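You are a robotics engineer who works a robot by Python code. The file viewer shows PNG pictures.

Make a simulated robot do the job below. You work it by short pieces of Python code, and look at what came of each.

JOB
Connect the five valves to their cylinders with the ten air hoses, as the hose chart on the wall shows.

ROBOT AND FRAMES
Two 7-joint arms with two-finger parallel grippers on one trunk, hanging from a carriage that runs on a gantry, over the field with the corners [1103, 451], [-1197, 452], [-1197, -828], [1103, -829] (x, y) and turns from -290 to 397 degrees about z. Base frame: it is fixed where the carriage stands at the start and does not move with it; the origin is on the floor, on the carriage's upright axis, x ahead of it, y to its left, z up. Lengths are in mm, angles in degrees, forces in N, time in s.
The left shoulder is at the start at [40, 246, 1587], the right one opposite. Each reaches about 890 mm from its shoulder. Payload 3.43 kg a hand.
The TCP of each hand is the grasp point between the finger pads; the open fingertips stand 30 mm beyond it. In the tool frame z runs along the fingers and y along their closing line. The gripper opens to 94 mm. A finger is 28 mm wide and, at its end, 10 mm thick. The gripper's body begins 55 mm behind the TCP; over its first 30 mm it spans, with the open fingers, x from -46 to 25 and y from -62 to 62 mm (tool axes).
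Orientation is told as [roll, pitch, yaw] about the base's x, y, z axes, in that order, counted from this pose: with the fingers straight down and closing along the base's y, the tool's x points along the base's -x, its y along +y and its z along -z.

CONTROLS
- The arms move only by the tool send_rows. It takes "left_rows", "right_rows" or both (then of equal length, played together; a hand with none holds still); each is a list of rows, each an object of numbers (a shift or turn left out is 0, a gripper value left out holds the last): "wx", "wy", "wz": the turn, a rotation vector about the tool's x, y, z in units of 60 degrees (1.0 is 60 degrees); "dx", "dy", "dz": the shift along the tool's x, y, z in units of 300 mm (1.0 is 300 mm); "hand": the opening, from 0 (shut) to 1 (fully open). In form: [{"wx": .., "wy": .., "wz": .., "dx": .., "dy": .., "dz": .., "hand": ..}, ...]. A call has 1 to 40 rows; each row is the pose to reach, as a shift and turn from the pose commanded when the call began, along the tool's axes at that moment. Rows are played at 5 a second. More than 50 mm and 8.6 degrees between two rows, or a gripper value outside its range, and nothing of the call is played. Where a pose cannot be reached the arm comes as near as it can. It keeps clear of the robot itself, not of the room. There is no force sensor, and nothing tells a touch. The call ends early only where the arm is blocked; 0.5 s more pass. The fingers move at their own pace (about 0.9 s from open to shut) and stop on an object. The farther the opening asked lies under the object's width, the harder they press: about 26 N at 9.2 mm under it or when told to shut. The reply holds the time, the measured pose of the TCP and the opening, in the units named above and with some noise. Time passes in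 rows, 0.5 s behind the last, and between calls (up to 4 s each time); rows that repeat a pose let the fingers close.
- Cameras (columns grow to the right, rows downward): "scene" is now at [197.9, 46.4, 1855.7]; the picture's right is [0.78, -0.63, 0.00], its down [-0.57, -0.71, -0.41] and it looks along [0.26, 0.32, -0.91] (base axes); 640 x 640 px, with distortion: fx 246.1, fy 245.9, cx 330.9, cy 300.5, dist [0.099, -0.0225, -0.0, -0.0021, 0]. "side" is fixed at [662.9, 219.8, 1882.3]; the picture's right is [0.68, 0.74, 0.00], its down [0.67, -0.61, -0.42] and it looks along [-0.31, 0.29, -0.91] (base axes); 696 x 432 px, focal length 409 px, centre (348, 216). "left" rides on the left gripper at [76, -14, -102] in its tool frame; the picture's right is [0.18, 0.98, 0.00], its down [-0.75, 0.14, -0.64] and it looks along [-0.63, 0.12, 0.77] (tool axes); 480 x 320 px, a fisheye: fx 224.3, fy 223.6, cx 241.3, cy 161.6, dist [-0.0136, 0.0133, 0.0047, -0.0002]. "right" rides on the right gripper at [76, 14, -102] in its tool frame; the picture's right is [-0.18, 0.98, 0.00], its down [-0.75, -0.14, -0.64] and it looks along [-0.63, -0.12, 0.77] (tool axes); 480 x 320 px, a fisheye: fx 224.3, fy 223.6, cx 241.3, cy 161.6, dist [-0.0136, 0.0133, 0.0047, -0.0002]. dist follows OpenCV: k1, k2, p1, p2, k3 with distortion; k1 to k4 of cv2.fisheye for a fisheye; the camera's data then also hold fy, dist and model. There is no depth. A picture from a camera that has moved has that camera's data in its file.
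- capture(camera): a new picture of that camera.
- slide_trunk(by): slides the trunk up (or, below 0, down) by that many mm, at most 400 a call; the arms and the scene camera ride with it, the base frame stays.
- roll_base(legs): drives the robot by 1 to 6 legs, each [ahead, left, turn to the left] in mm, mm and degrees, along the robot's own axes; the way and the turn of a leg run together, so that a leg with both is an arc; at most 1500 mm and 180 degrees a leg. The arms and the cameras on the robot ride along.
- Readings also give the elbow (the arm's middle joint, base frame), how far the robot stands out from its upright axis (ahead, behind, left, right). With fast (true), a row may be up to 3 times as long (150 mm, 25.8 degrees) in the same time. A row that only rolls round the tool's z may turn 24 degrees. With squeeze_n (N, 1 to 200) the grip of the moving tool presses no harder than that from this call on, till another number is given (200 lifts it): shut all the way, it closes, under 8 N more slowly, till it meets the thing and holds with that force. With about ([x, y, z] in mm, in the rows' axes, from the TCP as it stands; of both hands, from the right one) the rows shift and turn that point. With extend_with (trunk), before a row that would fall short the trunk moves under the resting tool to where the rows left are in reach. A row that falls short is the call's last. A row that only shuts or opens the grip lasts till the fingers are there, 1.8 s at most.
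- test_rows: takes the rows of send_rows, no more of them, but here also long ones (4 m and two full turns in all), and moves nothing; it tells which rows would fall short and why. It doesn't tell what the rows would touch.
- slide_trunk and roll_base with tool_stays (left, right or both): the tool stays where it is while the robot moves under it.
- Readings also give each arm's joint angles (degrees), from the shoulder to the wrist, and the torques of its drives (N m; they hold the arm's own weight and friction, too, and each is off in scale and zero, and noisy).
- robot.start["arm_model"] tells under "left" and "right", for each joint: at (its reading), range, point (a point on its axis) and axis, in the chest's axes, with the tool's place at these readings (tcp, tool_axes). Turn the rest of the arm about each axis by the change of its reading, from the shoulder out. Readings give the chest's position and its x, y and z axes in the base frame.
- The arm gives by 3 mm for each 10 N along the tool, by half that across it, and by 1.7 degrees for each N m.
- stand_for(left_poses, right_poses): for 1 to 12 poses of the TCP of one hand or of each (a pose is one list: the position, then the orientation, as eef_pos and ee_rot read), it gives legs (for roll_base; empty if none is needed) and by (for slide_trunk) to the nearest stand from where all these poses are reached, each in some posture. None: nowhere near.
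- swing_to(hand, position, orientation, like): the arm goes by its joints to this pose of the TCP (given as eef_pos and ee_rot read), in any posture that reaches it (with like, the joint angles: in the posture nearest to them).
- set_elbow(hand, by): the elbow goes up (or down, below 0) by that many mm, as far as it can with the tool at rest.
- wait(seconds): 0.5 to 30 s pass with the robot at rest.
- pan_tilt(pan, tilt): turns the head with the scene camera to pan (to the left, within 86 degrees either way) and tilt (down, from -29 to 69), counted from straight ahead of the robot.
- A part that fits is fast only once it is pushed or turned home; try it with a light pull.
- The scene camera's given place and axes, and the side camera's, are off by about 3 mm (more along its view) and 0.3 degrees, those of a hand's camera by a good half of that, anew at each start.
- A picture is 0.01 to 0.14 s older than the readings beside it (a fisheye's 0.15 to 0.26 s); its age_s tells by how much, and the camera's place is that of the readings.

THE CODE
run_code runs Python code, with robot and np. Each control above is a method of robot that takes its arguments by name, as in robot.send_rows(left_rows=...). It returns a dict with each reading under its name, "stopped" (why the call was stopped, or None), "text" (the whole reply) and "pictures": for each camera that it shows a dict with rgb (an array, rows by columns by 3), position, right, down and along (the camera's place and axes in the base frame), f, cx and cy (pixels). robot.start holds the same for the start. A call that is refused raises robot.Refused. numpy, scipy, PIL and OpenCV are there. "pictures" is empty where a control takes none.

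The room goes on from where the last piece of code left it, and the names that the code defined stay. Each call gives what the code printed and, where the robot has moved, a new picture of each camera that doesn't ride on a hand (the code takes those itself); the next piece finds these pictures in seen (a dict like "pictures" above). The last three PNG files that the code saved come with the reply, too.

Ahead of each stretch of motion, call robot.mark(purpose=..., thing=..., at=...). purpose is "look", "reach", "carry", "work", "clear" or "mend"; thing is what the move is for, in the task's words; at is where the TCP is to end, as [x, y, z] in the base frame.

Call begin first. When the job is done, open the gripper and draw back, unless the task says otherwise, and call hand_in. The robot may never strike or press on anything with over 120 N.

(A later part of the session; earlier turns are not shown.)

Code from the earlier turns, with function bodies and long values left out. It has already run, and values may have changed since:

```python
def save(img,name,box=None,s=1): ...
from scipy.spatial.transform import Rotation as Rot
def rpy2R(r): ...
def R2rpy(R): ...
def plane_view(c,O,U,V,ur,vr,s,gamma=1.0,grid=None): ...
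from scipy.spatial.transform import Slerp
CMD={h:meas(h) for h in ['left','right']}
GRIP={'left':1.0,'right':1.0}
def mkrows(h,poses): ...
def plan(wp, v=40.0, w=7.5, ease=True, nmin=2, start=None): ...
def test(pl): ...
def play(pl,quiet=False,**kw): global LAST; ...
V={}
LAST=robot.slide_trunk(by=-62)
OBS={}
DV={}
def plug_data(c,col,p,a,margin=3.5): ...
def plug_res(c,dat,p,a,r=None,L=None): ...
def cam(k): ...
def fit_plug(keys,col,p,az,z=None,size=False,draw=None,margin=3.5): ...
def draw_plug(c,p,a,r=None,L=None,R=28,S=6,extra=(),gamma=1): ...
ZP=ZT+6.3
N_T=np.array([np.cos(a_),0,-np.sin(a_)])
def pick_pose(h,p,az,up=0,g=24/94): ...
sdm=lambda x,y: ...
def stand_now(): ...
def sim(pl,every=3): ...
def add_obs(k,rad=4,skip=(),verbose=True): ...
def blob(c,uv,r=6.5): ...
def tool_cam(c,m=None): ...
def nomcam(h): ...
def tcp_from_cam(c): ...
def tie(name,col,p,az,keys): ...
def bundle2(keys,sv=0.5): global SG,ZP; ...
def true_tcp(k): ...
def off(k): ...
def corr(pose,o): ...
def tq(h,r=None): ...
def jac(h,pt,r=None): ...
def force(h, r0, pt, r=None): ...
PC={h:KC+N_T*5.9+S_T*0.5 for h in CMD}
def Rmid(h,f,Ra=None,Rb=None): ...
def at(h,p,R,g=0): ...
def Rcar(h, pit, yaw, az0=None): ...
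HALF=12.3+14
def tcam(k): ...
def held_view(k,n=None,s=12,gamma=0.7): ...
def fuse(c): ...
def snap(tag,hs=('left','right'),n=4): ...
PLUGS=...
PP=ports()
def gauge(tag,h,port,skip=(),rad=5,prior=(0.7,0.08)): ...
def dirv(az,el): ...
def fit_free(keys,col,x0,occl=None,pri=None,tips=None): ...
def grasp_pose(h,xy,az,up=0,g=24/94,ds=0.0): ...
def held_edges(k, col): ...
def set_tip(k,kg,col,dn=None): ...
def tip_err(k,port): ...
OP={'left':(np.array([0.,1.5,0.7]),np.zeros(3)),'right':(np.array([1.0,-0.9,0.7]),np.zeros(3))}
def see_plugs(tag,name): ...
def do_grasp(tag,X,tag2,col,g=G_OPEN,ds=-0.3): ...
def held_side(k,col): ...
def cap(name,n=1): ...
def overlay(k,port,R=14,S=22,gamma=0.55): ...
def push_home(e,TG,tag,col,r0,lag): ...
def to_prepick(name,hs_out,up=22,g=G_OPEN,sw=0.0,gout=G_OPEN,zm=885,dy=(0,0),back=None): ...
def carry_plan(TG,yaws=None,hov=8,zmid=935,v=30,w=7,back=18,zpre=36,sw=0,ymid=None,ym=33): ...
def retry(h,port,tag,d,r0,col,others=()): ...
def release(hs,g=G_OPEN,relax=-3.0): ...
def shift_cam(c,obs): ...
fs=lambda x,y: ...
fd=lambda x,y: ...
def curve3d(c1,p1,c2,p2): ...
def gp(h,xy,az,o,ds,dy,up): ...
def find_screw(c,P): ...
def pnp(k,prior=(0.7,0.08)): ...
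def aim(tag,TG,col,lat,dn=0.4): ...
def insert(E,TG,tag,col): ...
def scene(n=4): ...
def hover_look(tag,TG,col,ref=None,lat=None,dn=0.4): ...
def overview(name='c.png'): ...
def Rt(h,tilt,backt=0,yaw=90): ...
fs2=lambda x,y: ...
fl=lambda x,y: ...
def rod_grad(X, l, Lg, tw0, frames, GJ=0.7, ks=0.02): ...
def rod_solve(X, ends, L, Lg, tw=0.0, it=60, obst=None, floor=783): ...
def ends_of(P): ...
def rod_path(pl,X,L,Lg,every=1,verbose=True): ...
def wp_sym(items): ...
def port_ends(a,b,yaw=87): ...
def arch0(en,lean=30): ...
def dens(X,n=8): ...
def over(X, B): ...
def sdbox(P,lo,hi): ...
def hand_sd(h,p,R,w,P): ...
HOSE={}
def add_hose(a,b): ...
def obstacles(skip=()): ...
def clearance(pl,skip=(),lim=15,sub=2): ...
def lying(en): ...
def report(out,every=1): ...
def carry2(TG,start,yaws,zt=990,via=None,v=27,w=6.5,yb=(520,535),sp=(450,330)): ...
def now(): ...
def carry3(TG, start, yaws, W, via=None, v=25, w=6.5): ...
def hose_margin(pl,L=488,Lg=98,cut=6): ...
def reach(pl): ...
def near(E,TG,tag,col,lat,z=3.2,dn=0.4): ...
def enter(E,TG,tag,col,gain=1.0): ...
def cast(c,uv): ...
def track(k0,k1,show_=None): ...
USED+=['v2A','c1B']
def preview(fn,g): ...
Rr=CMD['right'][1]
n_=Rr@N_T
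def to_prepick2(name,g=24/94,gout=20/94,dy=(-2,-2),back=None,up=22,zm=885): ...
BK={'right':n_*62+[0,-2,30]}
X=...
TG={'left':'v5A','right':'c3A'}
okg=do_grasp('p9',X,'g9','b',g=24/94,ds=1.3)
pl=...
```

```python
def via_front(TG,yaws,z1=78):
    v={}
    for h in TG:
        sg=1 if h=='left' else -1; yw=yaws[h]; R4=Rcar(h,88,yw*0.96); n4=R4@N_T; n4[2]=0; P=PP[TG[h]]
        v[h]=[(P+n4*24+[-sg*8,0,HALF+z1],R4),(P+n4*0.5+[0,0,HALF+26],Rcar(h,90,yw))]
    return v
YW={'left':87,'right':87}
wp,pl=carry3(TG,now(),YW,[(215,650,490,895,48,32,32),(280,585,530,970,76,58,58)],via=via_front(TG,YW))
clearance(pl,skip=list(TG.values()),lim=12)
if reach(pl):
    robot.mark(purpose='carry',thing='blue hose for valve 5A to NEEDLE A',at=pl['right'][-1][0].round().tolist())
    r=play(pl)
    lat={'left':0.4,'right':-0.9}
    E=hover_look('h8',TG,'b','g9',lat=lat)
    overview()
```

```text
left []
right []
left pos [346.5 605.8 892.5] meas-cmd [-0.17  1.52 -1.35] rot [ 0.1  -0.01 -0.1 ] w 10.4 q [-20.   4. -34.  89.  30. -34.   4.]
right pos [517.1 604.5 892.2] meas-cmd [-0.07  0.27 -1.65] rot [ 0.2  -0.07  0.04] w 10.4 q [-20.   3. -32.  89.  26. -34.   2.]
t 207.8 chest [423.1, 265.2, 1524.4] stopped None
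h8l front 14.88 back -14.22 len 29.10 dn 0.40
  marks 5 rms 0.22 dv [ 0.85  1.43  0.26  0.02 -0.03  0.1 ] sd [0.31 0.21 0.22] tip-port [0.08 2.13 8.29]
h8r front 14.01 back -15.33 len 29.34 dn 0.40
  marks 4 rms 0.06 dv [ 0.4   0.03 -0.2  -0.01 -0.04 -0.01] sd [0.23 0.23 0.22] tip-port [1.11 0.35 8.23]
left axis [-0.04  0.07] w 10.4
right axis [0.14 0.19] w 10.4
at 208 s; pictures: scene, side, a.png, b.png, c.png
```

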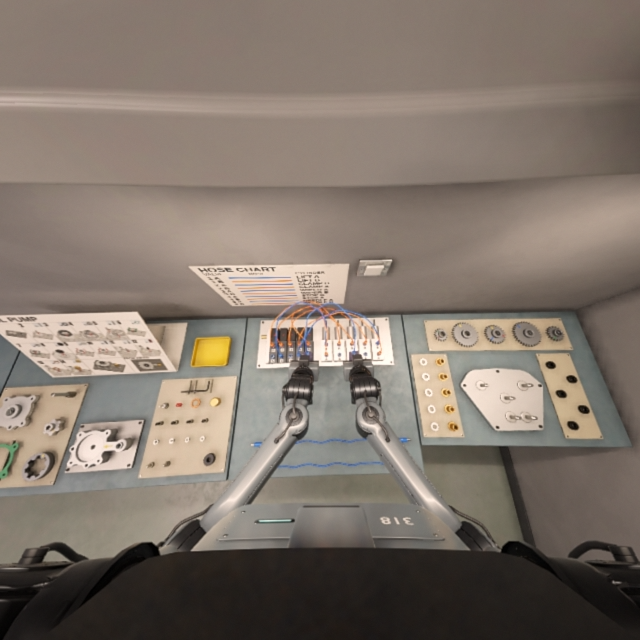

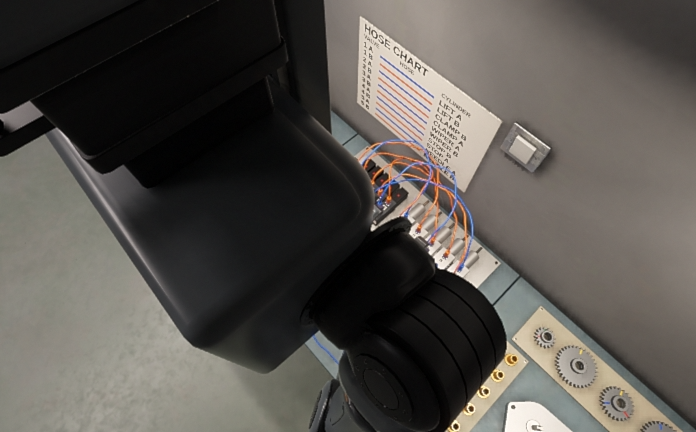

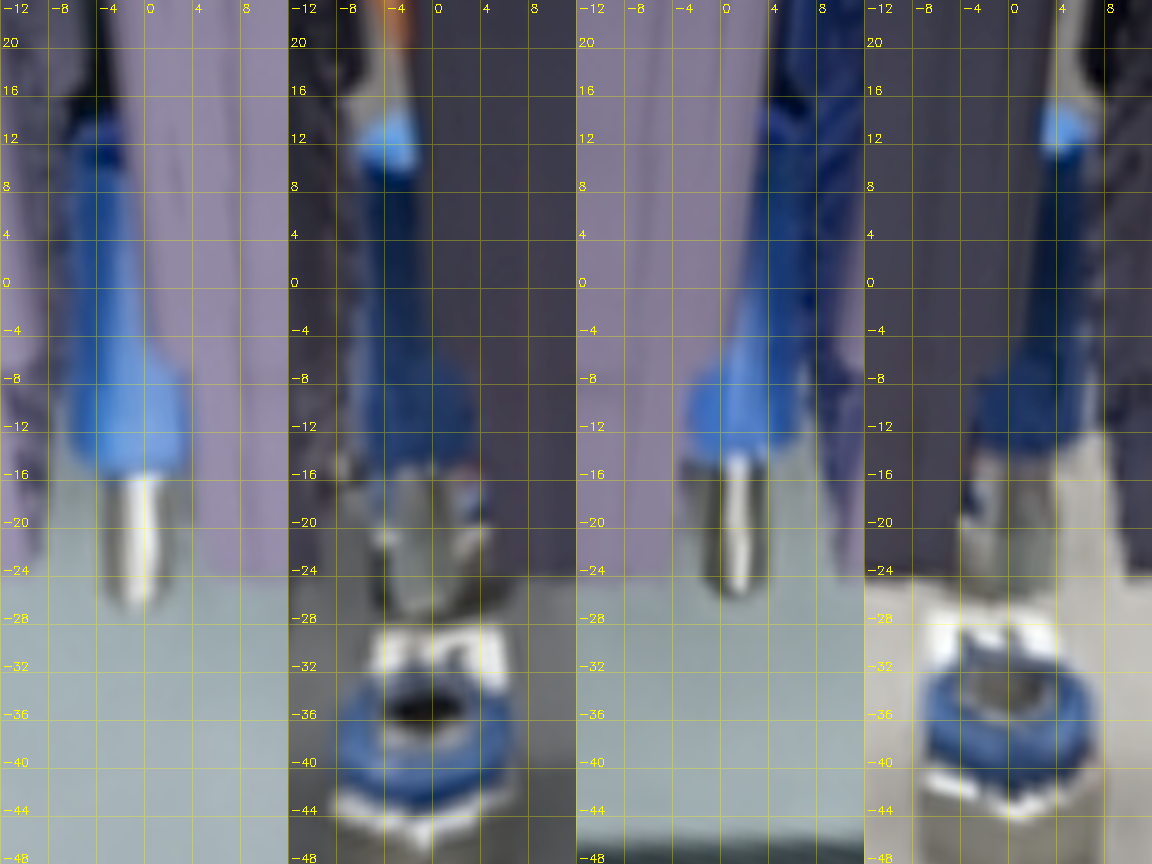

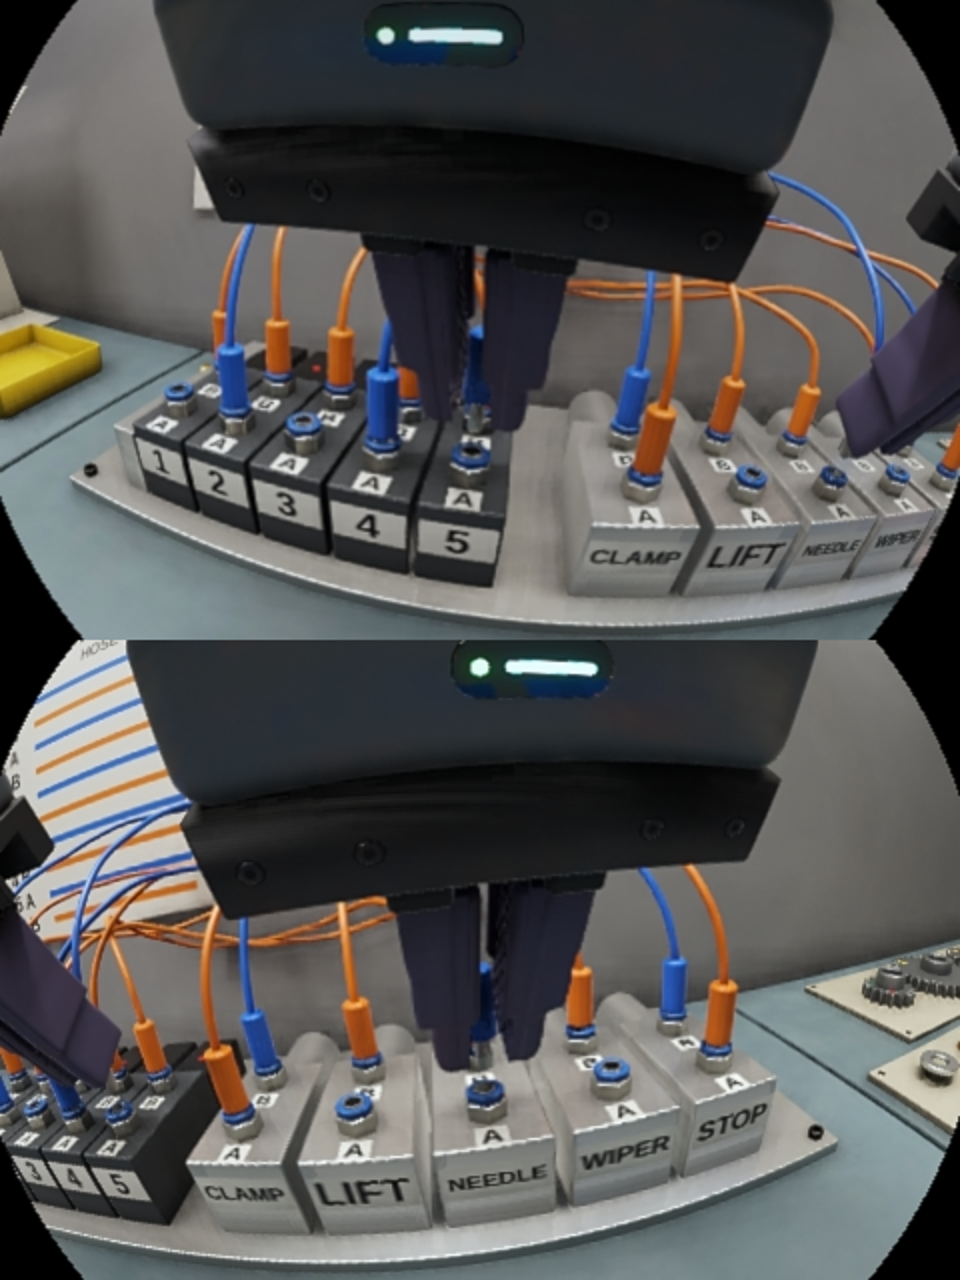

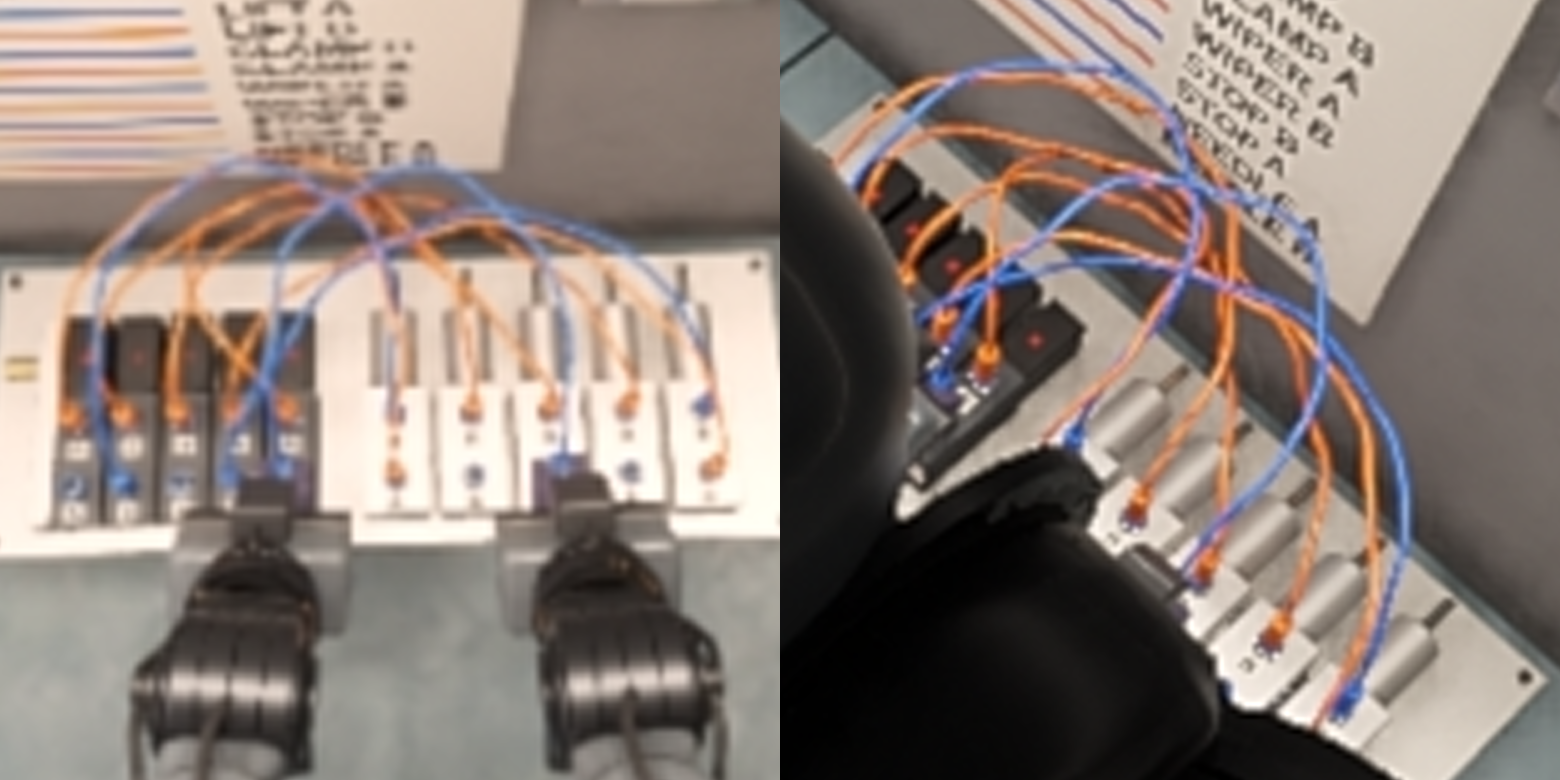

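```python
robot.mark(purpose='work',thing='blue hose into valve 5A and NEEDLE A',at=(CMD['right'][0]+[0,0,-21]).round().tolist())
lat={'left':0.5,'right':-0.9}
E2=near(E,TG,'n8','b',lat)
if all(np.linalg.norm(E2[h][:2])<1.6 for h in E2): ok,e=enter(E2,TG,'n8','b')
```

```text
n8l front 15.33 back -14.13 len 29.46 dn 0.40
  marks 5 rms 0.33 dv [ 0.64  0.57 -0.38  0.    0.03  0.07] sd [0.31 0.24 0.24] tip-port [-0.42 -0.68  2.94]
n8r front 14.06 back -15.35 len 29.41 dn 0.40
  marks 4 rms 0.06 dv [ 1.04  0.49  0.66  0.03 -0.06  0.01] sd [0.23 0.23 0.23] tip-port [ 0.54 -0.64  4.21]
n8al 4 ports; tip-port [ 0.1  -0.58 -3.4 ]
   F [-1.88 -3.54  6.24] edges [ 15.25 -13.92]
n8ar 0 ports; tip-port [-0.54 -0.34 -4.69]
   F [ 0.49 -0.09  2.73] edges [ 14.06 -15.39]
n8bl 3 ports; tip-port [  0.17  -0.78 -12.85]
   F [-4.39 -6.99 16.99]
n8br 2 ports; tip-port [ -0.03  -0.06 -12.82]
   F [ 2.93 -3.03 12.75]
n8cl 3 ports; tip-port [ -0.06  -0.95 -12.81]
   F [-1.9  -0.4  -7.24] edges [ 19.58 -14.31]
n8cr 2 ports; tip-port [  0.13  -0.4  -12.96]
   F [ 0.55  0.96 -7.88] edges [ 19.28 -15.4 ]
left pos [346.1 603.2 873.2] meas-cmd [-0.92  0.37 -3.22] rot [-0.39  0.27  0.07] w 10.4 q [-18.   3. -34.  85.  29. -32.   6.]
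right pos [515.7 603.9 872. ] meas-cmd [ 0.18 -0.61 -3.21] rot [-0.29 -0.18 -0.01] w 10.3 q [-19.   2. -31.  85.  25. -32.   4.]
t 212.3 chest [423.0, 265.0, 1523.9] stopped None
ok True
at 212 s; pictures: scene, side, a.png
```

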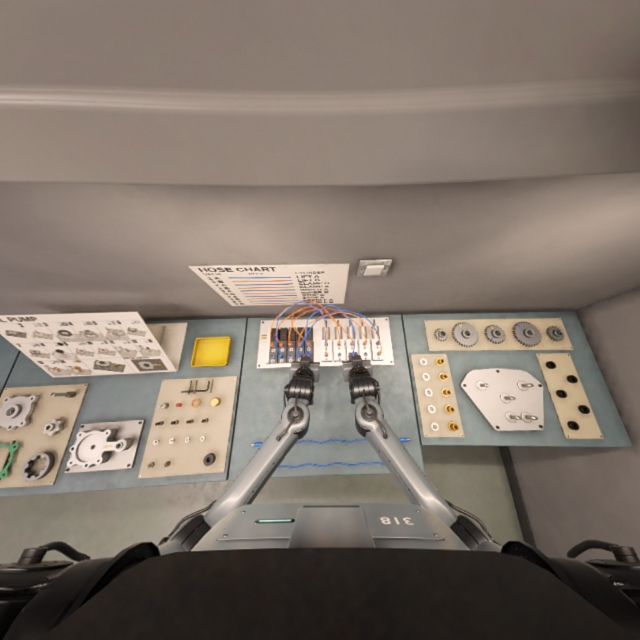

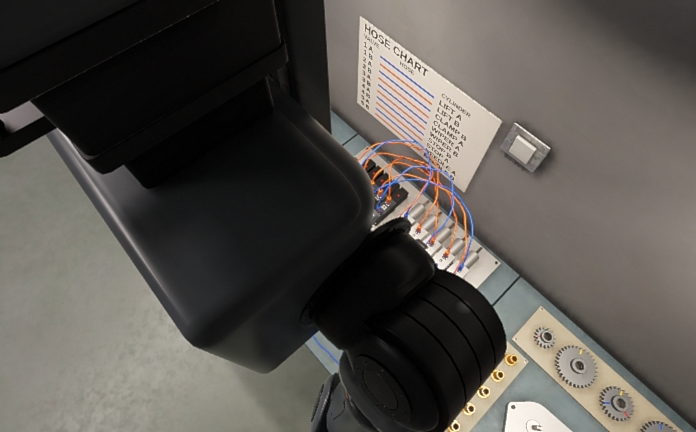

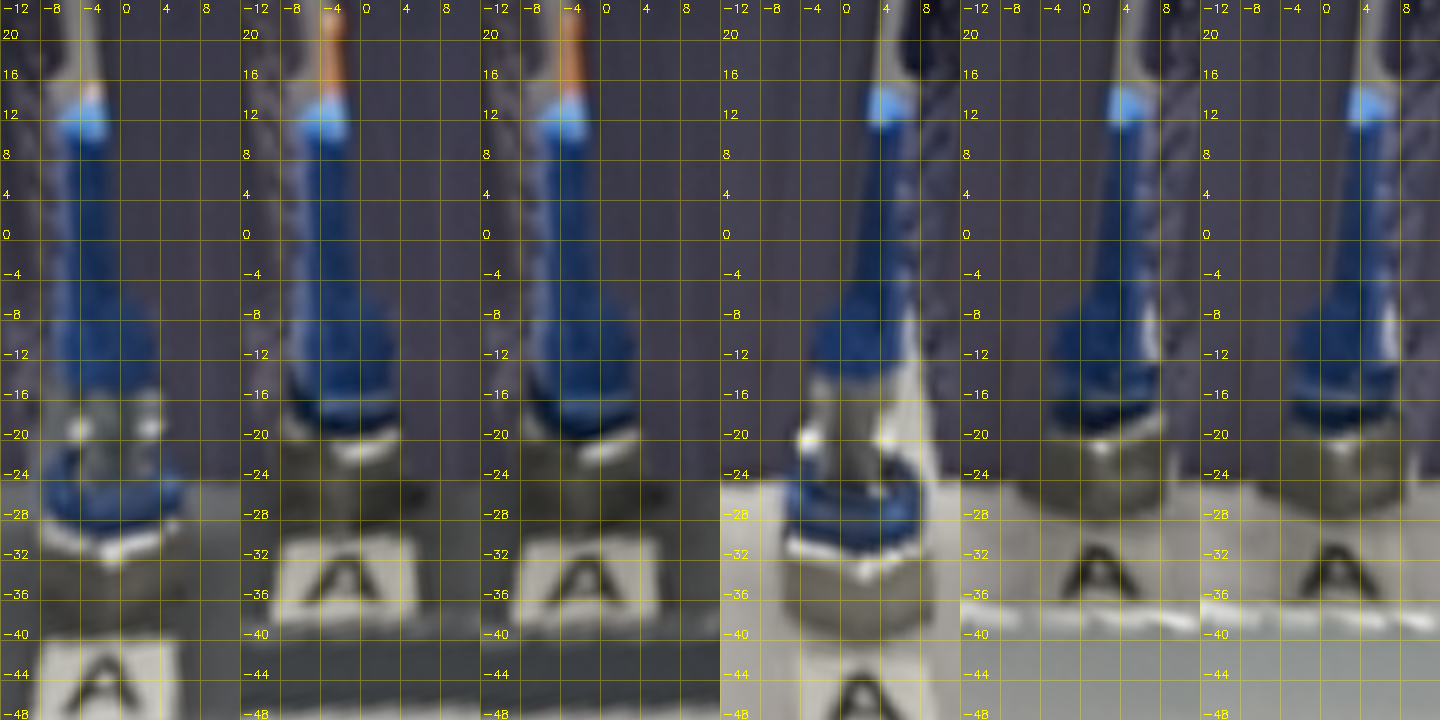

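```python
USED+=['v5A','c3A']; add_hose('v5A','c3A')
pl=preview(lambda:to_prepick2('b4',gout=19/94),19/94); clearance(pl,skip=['v5A','c3A'],lim=10,sub=4)
if reach(pl):
    robot.mark(purpose='clear',thing='blue hose in valve 5A and NEEDLE A',at=(CMD['right'][0]+[0,0,-3]).round().tolist())
    release(['left','right'],19/94)
    pl=to_prepick2('b4',gout=19/94)
    robot.mark(purpose='reach',thing='blue hose for valve 3A to WIPER A',at=pl['right'][-1][0].round().tolist())
    play(pl)
    X=see_plugs('p10','b4')
    overview()
print([(k,len(OBS.get(k,()))) for k in V if k in DV])
```

```text
left [((8.4, 0, [314.0, 627.0, 863.0]), ('tip', 'plug v4A'))]
right []
STOPPED clock: 218.7
left_eef_pos: [190.3, 340.8, 835.7]
left_ee_rot: [0.7, 51.5, 1.6]
left_width: 23.6
left_joint angles: [-0.8, 22.2, -79.8, 73.8, -16.9, -103.4, 10.0]
left_joint torques: [0.77, 0.53, 1.01, 6.96, -0.28, -0.85, -0.06]
left_elbow: [81.8, 317.2, 1198.9]
right_eef_pos: [661.7, 341.2, 837.8]
right_ee_rot: [-0.8, 51.6, 178.4]
right_width: 23.2
right_joint angles: [0.5, 22.2, -79.8, 73.5, -23.8, -103.6, 14.0]
right_joint torques: [0.33, 1.06, 1.15, 4.94, -0.19, -0.89, -0.04]
right_elbow: [771.0, 303.1, 1203.8]
left joints allow a turn about the tool's z of: [0.0, -240.0]
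right joints allow a turn about the tool's z of: [240.0, 0.0]
trunk travel left (down, up): [-679.0, 102.0]
robot x, y, heading: [424.1, 265.0, 88.5]
stands out: [264.0, 94.0, 423.0, 423.0]
chest position: [423.1, 265.1, 1524.5]
chest axes: [[0.0253, 0.9997, -0.0001], [-0.9997, 0.0253, 0.0], [0.0, 0.0001, 1.0]]
head pan, tilt: [0.1, 68.7]
stopped in row 21 (left hand): the arm was blocked (arm near the robot's body); the commanded pose is now the measured one
left pos [190.3 340.8 835.7] meas-cmd [0.13 4.9  5.1 ] rot [ 0.47 -3.49  1.04] w 23.6 q [  -1.   22.  -80.   74.  -17. -103.   10.]
right pos [661.7 341.2 837.8] meas-cmd [-1.62  3.08  7.2 ] rot [ 0.53  3.39 -0.96] w 23.2 q [   0.   22.  -80.   74.  -24. -104.   14.]
t 218.7 chest [423.1, 265.1, 1524.5] stopped stopped in row 21 (left hand): the arm was blocked (arm near the robot's body); the commanded pose is now the measured one
p10l [174.12 339.67 786.89 182.22   5.56  24.97] 0.1 vs [174.4 339.4] off [0.23 5.23 5.45] [ 0.46 -3.49  1.02]
p10r [678.94 340.21 786.89  -1.64   4.78  25.21] 0.11 vs [680.1 339.2] off [-1.67  2.61  6.99] [ 0.53  3.4  -0.94]
[('k0l', 20), ('k0r', 20), ('k1l', 20), ('k1r', 19), ('s0l', 13), ('s0r', 0), ('p1l', 4), ('p1r', 6), ('p2l', 0), ('p2r', 0), ('p3l', 1), ('p3r', 2), ('c1l', 2), ('c1r', 2), ('h1l', 13), ('h1r', 11), ('i1r', 10), ('i2r', 9), ('i3r', 9), ('i4r', 9), ('i5r', 9), ('m0l', 14), ('m1l', 17), ('m2l', 14), ('h2l', 15), ('j1l', 12), ('j2l', 11), ('j3l', 12), ('h3l', 15), ('h3r', 10), ('h3ar', 11), ('h3br', 11), ('h3cr', 11), ('h4l', 14), ('h4al', 13), ('h4bl', 13), ('h4cl', 13), ('h5l', 9), ('h5r', 13), ('h5al', 8), ('h5ar', 7), ('h5dl', 8), ('h5el', 8), ('h5fl', 8), ('h5gl', 7), ('h5bl', 8), ('h5br', 10), ('h5cl', 8), ('h5cr', 10), ('h6l', 10), ('h6r', 6), ('h6al', 9), ('h6ar',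 5), ('h6dr', 2), ('h6bl', 9), ('h6br', 5), ('h6cl', 8), ('h6cr', 5), ('h7l', 4), ('h7r', 5), ('h7al', 6), ('h7ar', 4), ('h7bl', 4), ('h7br', 3), ('h7cl', 5), ('h7cr', 5), ('h8l', 4), ('h8r', 3), ('h6nl', 6), ('h6nr', 7), ('h6nal', 5), ('h6nar', 6), ('h6rl', 5), ('h6nbl', 4), ('h6nbr', 6), ('h6ncl', 5), ('h6ncr', 6), ('n7l', 3), ('n7r', 3), ('n7al', 3), ('n7ar', 2), ('n7bl', 3), ('n7br', 3), ('n7cl', 3), ('n7cr', 3), ('n8l', 4), ('n8r', 3), ('n8al', 4), ('n8bl', 3), ('n8br', 2), ('n8cl', 3), ('n8cr', 2)]
at 219 s; pictures: scene, side, a.png, c.png
```

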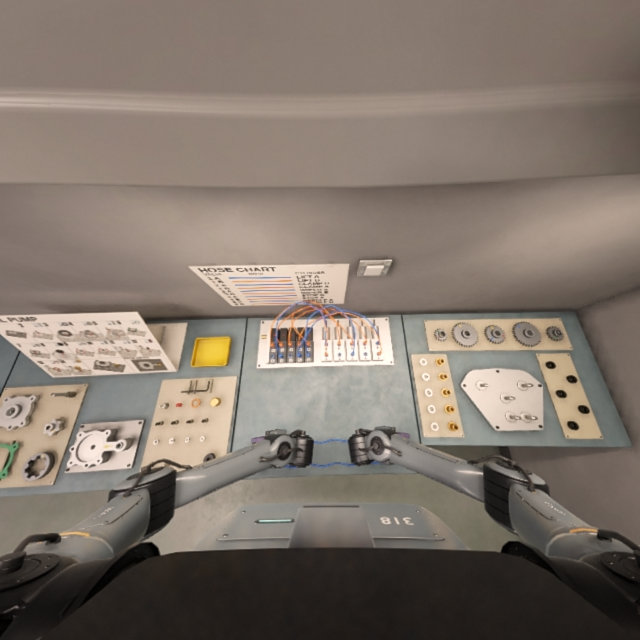

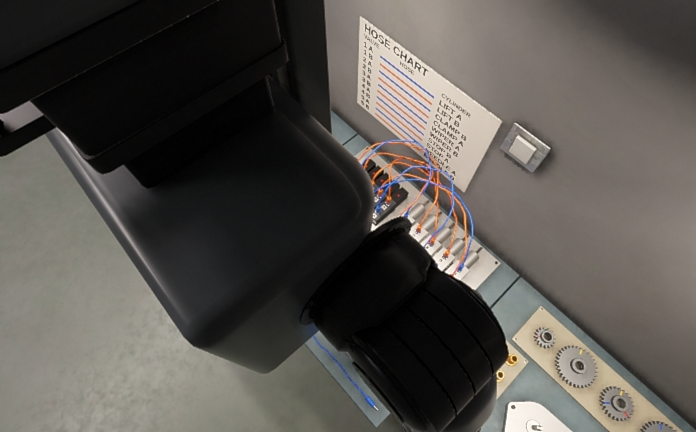

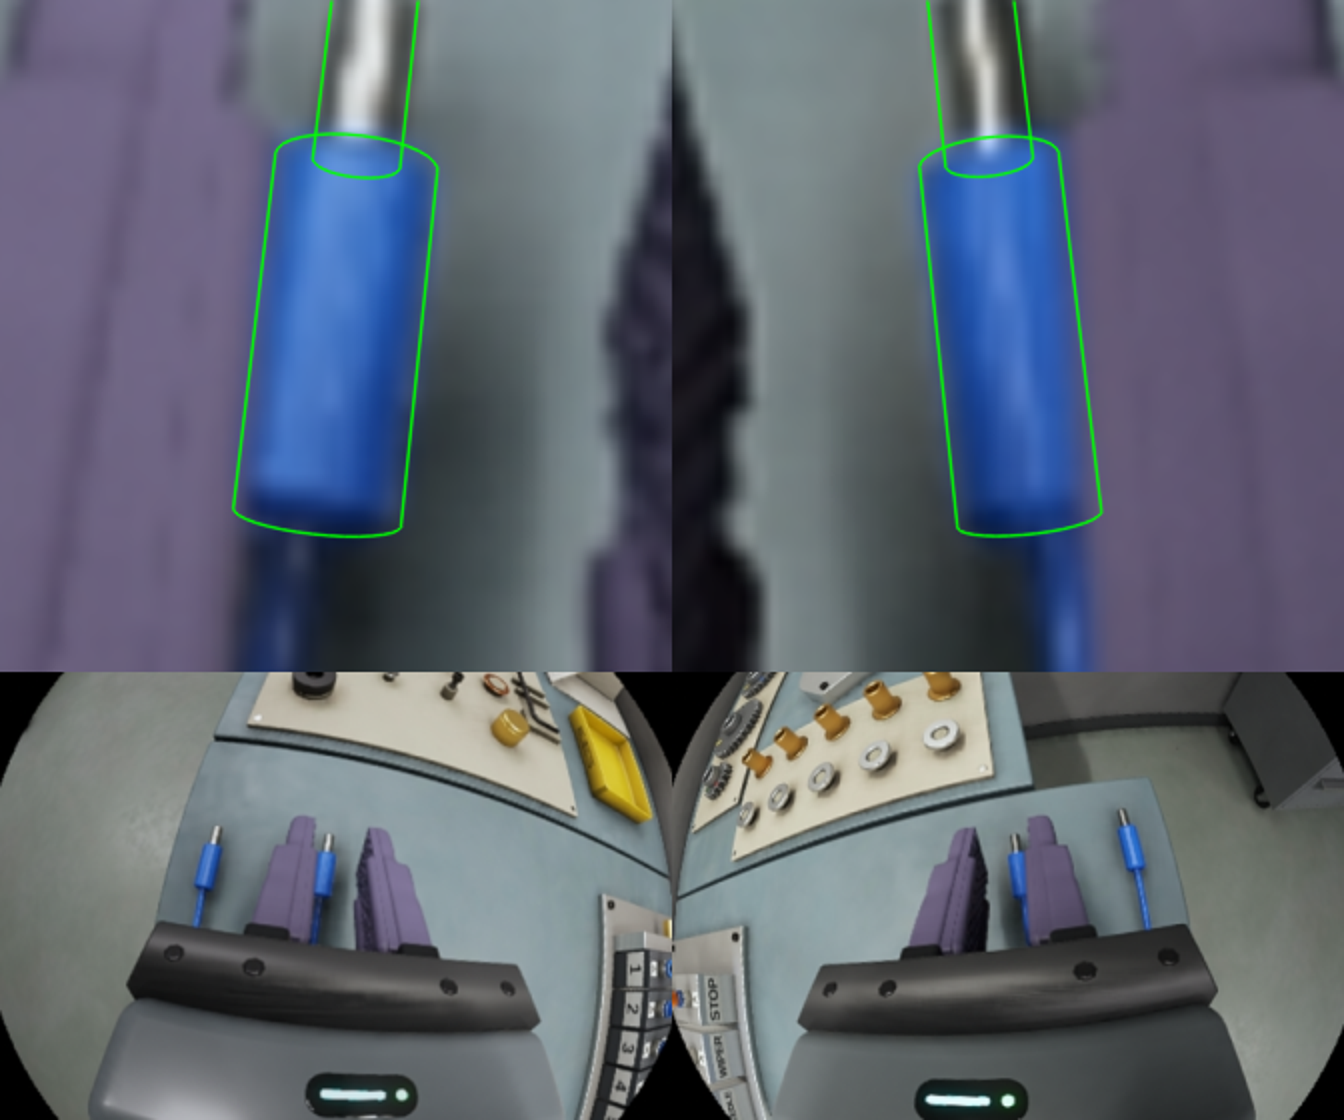

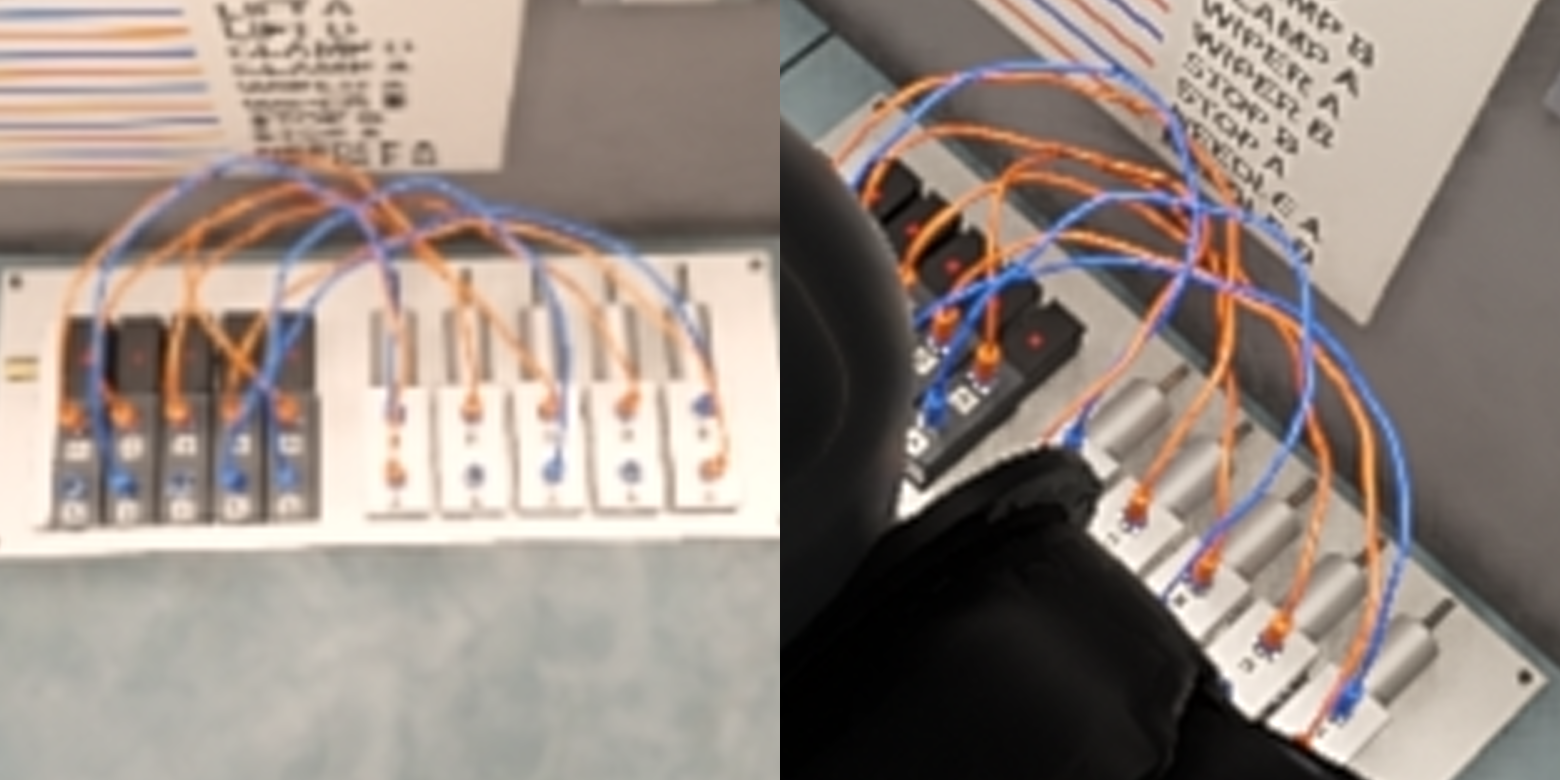

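```python
rs=[robot.capture(camera='left') for i in range(25)]
for h in CMD:
    ps=np.array([r_[h+'_eef_pos'] for r_ in rs]); Rm=Rot.from_matrix([rpy2R(r_[h+'_ee_rot']) for r_ in rs]).mean().as_matrix()
    print(h,ps.mean(0),ps.std(0),LAST[h+'_eef_pos'],R2rpy(Rm)); CMD[h]=(ps.mean(0),Rm)
LAST={k:v for k,v in rs[-1].items() if k!='pictures'}
X=see_plugs('p10','b4')
X['left'][1]=339.4-0.7; X['right'][1]=339.4-0.7; X['left'][3]=181; X['right'][3]=-1
pl={}
for h in X:
    o=off('p10'+h[0]); o=(o[0],o[1]*0); p,R,_=corr(grasp_pose(h,X[h][:2],X[h][3],0,24/94,1.3),o); p[2]={'left':809.1,'right':808.7}[h]-o[0][2]*0.5
    c0=CMD[h][0]+CMD[h][1]@PC[h]; c1=p+R@PC[h]; Rh=Slerp([0,1],Rot.from_matrix([CMD[h][1],R]))(0.5).as_matrix()
    m=(c0+c1)/2; m[:2]=c0[:2]*0.15+c1[:2]*0.85; print(h,c0,c1)
    pl[h]=[at(h,m,Rh,24/94),(p,R,24/94)]
pl=plan(pl,v=10,w=4)
for h in X: pl[h].append((pl[h][-1][0],pl[h][-1][1],0))
sim(pl,1); r=test(pl)
```

```text
Traceback (most recent call last):
  File "code111", line 3, in <module>
    ps=np.array([r_[h+'_eef_pos'] for r_ in rs]); Rm=Rot.from_matrix([rpy2R(r_[h+'_ee_rot']) for r_ in rs]).mean().as_matrix()
                 ~~^^^^^^^^^^^^^^
KeyError: 'left_eef_pos'
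at 219 s; pictures: none, as the robot has not moved
```

```python
print(rs[0].keys())
for h in CMD:
    T=[]
    for i in range(20):
        c=dict(robot.capture(camera=h)['pictures'][h]); c['hand']=h; T.append(tcp_from_cam(c))
    ps=np.array([t[0] for t in T]); Rm=Rot.from_matrix([t[1] for t in T]).mean().as_matrix()
    print(h,ps.mean(0),ps.std(0),LAST[h+'_eef_pos'],R2rpy(Rm),LAST[h+'_ee_rot'])
```

```text
dict_keys(['stopped', 'text', 'taken', 'pictures'])
left [190.66 341.9  836.85] [0. 0. 0.] [190.3, 340.8, 835.7] [ 0.64 51.52  1.46] [0.7, 51.5, 1.6]
right [661.53 339.63 837.11] [0. 0. 0.] [661.7, 341.2, 837.8] [ -0.86  51.57 178.43] [-0.8, 51.6, 178.4]
at 219 s; pictures: none, as the robot has not moved
```

```python
for h in CMD:
    c=V['p10'+h[0]]; p=(c['tcp'][0]+c['tcp_cam'][0])/2; R=Slerp([0,1],Rot.from_matrix([c['tcp'][1],c['tcp_cam'][1]]))(0.5).as_matrix(); CMD[h]=(p,R); c['cmd']=CMD[h]; print(h,p,true_tcp('p10'+h[0])[0]-p)
X['left'][1]=339.4-0.7; X['right'][1]=339.4-0.7; X['left'][3]=181; X['right'][3]=-1
pl={}
for h in X:
    o=(true_tcp('p10'+h[0])[0]-CMD[h][0],np.zeros(3)); p,R,_=corr(grasp_pose(h,X[h][:2],X[h][3],0,24/94,1.3),o); p[2]={'left':808.9,'right':808.6}[h]
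    c0=CMD[h][0]+CMD[h][1]@PC[h]; c1=p+R@PC[h]; Rh=Slerp([0,1],Rot.from_matrix([CMD[h][1],R]))(0.5).as_matrix()
    m=(c0+c1)/2; m[:2]=c0[:2]*0.15+c1[:2]*0.85; print(h,c0,c1)
    pl[h]=[at(h,m,Rh,24/94),(p,R,24/94)]
pl=plan(pl,v=10,w=4)
for h in X: pl[h].append((pl[h][-1][0],pl[h][-1][1],0))
sim(pl,1); r=test(pl)
```

```text
left [190.48 341.35 836.28] [0. 0. 0.]
right [661.62 340.41 837.46] [ 0. -0.  0.]
left [174.85 341.25 812.51] [172.82 338.68 786.12]
right [677.28 340.37 813.71] [680.24 338.68 785.82]
left 0 tcp [190. 341. 834.] q [  -1.   22.  -80.   74.  -17. -104.   10.] e 0.0 m 11 elbow [  79.  315. 1199.] w5 [278. 354. 999.] w6 [339. 343. 952.]
left 1 tcp [190. 340. 827.] q [  -0.   21.  -80.   71.  -17. -103.   10.] e 0.0 m 12 elbow [  87.  316. 1197.] w5 [281. 354. 992.] w6 [341. 342. 943.]
left 2 tcp [190. 339. 818.] q [   0.   19.  -81.   66.  -17. -102.   10.] e 0.0 m 13 elbow [  99.  319. 1194.] w5 [285. 354. 981.] w6 [343. 342. 930.]
left 3 tcp [190. 339. 811.] q [   0.   17.  -81.   63.  -17. -101.   10.] e 0.0 m 14 elbow [ 108.  321. 1192.] w5 [289. 354. 974.] w6 [345. 342. 921.]
left 4 tcp [190. 339. 809.] q [   1.   16.  -81.   62.  -17. -101.   10.] e 0.0 m 14 elbow [ 112.  321. 1191.] w5 [290. 355. 971.] w6 [345. 342. 918.]
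left 5 tcp [190. 339. 809.] q [   1.   16.  -81.   62.  -17. -101.   11.] e 0.0 m 14 elbow [ 112.  321. 1191.] w5 [290. 355. 971.] w6 [345. 342. 918.]
right 0 tcp [662. 340. 835.] q [   1.   22.  -80.   73.  -24. -104.   14.] e 0.0 m 11 elbow [ 769.  305. 1199.] w5 [573. 358. 999.] w6 [513. 342. 952.]
right 1 tcp [663. 339. 828.] q [   1.   21.  -80.   70.  -23. -103.   14.] e 0.0 m 12 elbow [ 762.  307. 1197.] w5 [571. 358. 991.] w6 [512. 341. 943.]
right 2 tcp [663. 339. 818.] q [   2.   19.  -81.   66.  -23. -102.   14.] e 0.0 m 13 elbow [ 750.  311. 1194.] w5 [567. 359. 981.] w6 [510. 341. 930.]
right 3 tcp [663. 339. 811.] q [   2.   17.  -82.   62.  -23. -101.   14.] e 0.0 m 14 elbow [ 740.  314. 1192.] w5 [564. 359. 973.] w6 [508. 342. 921.]
right 4 tcp [663. 339. 809.] q [   2.   16.  -82.   61.  -23. -100.   14.] e 0.0 m 15 elbow [ 736.  314. 1191.] w5 [562. 360. 970.] w6 [508. 342. 918.]
right 5 tcp [663. 339. 809.] q [   2.   16.  -82.   61.  -23. -100.   14.] e 0.0 m 15 elbow [ 736.  314. 1191.] w5 [562. 360. 970.] w6 [508. 342. 918.]
6 rows: every row is in reach
at 219 s; pictures: scene, side
```

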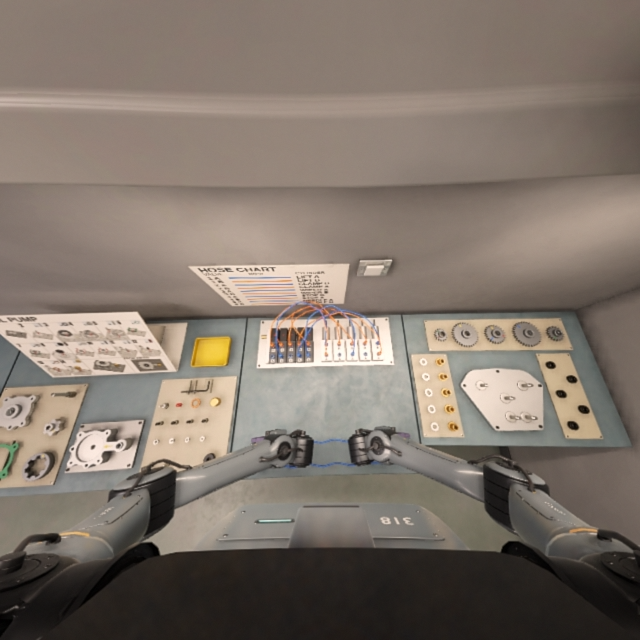

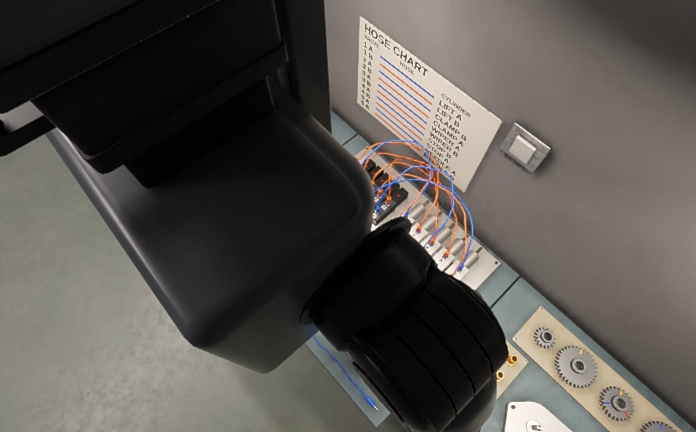

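```python
TG={'left':'v3A','right':'c4A'}
robot.mark(purpose='reach',thing='blue hose for valve 3A to WIPER A',at=pl['right'][-1][0].round().tolist())
r0=LAST; r=play(pl)
snap('g10',n=3)
for h in X: print(h,'force',force(h,r0,np.r_[X[h][:2],ZP])[0],'dq6',force(h,r0,np.r_[X[h][:2],ZP])[1][5].round(2),'tcp',true_tcp('g10'+h[0])[0],'cmd',CMD[h][0],'edges',np.round(held_edges('g10'+h[0],'b'),2))
save(np.hstack([held_view(k) for k in ('g9l','g10l','g9r','g10r')]),'a.png')
```

```text
left pos [190.1 338.  809.3] meas-cmd [ 0.24 -0.97  0.4 ] rot [-0.06  0.2  -0.12] w 10.7 q [   1.   16.  -82.   61.  -16. -101.   10.]
right pos [664.1 339.8 808. ] meas-cmd [ 0.9   0.83 -0.6 ] rot [ 0.06 -0.1   0.08] w 10.5 q [   2.   16.  -82.   61.  -22. -100.   14.]
t 220.8 chest [423.1, 265.1, 1524.5] stopped None
left force [ 0.56 -2.74  6.01] dq6 0.83 tcp [190.75 338.49 809.83] cmd [189.86 338.97 808.9 ] edges [ 13.83 -16.46]
right force [-0.71  1.17  6.14] dq6 0.98 tcp [664.18 340.01 808.71] cmd [663.2  338.97 808.6 ] edges [ 15.16 -15.12]
at 221 s; pictures: scene, side, a.png
```

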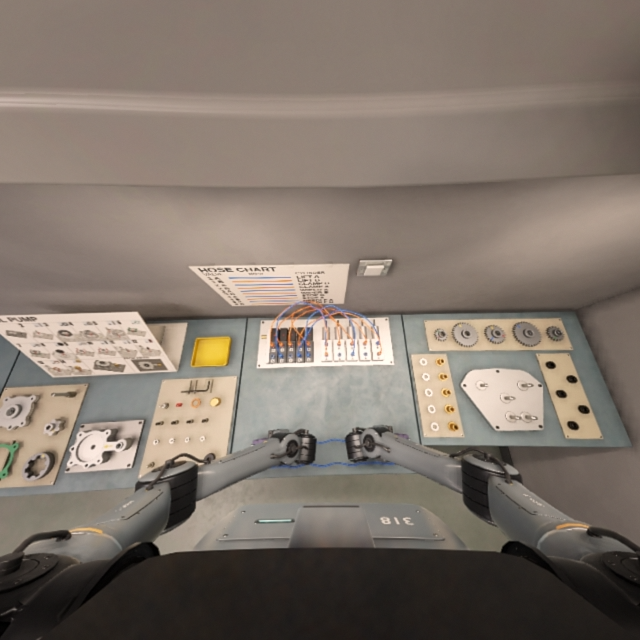

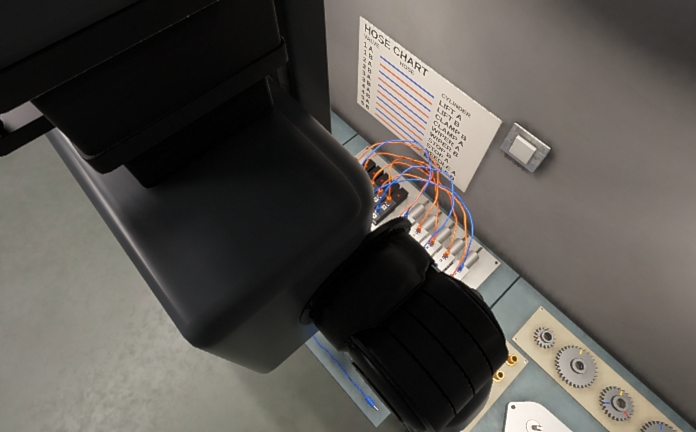

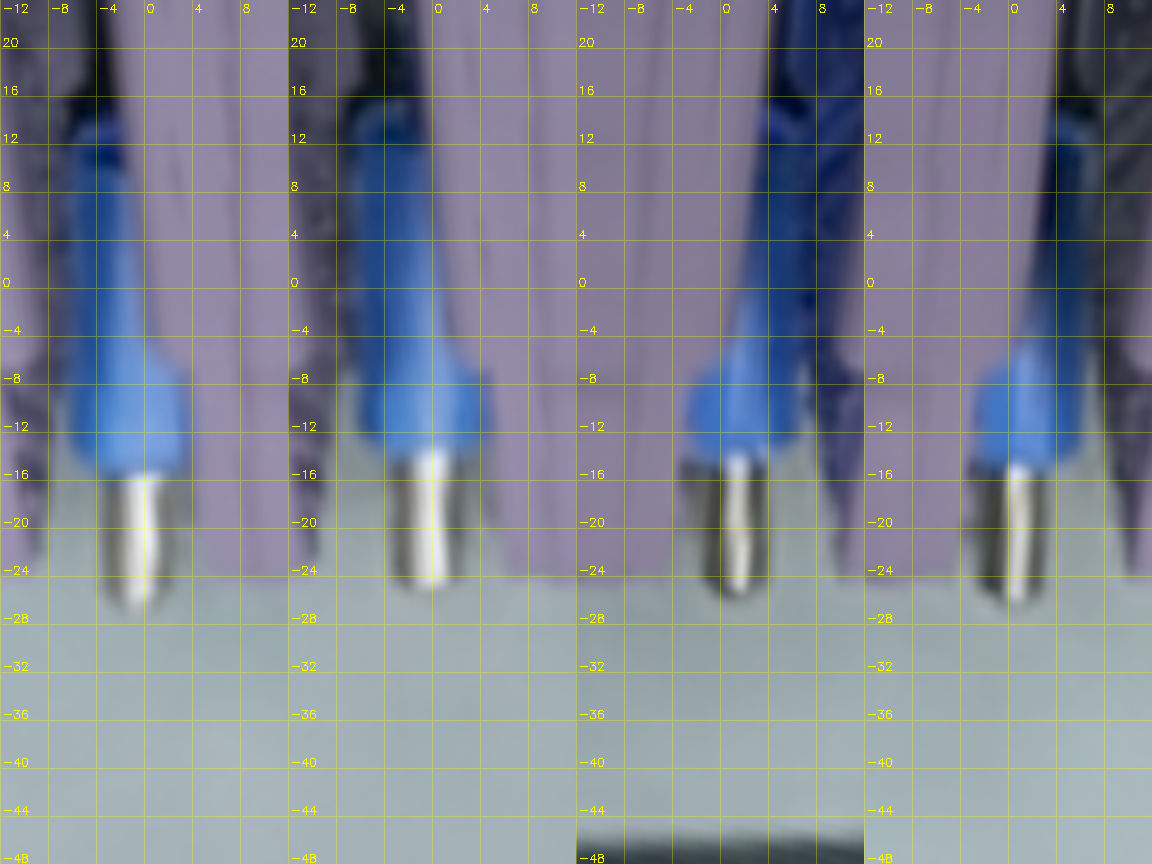

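```python
KS=['h3l','h4l','h5l','h6l','h6nl','h7l','h8l','h1r','h3r','h5r','h6nr','h8r']
print([(k,np.round(cam(k)['position']).tolist()) for k in KS])
ims=[]
for k in ['h6nl','h7l','h8l','h6nr','h8r','h5r']:
    c=cam(k); ims.append(plane_view(c,(0,0,831),(1,0,0),(0,1,0),(190,645),(602,630),3.5,0.8)); ims.append(plane_view(c,(0,607,0),(1,0,0),(0,0,1),(190,645),(790,834),3.5,0.8))
save(np.vstack(ims),'a.png')
```

```text
[('h3l', [346.0, 524.0, 933.0]), ('h4l', [361.0, 524.0, 934.0]), ('h5l', [225.0, 523.0, 933.0]), ('h6l', [327.0, 524.0, 933.0]), ('h6nl', [252.0, 522.0, 934.0]), ('h7l', [186.0, 496.0, 933.0]), ('h8l', [354.0, 484.0, 933.0]), ('h1r', [552.0, 524.0, 936.0]), ('h3r', [514.0, 522.0, 934.0]), ('h5r', [450.0, 524.0, 935.0]), ('h6nr', [408.0, 483.0, 934.0]), ('h8r', [508.0, 484.0, 932.0])]
at 221 s; pictures: a.png
```

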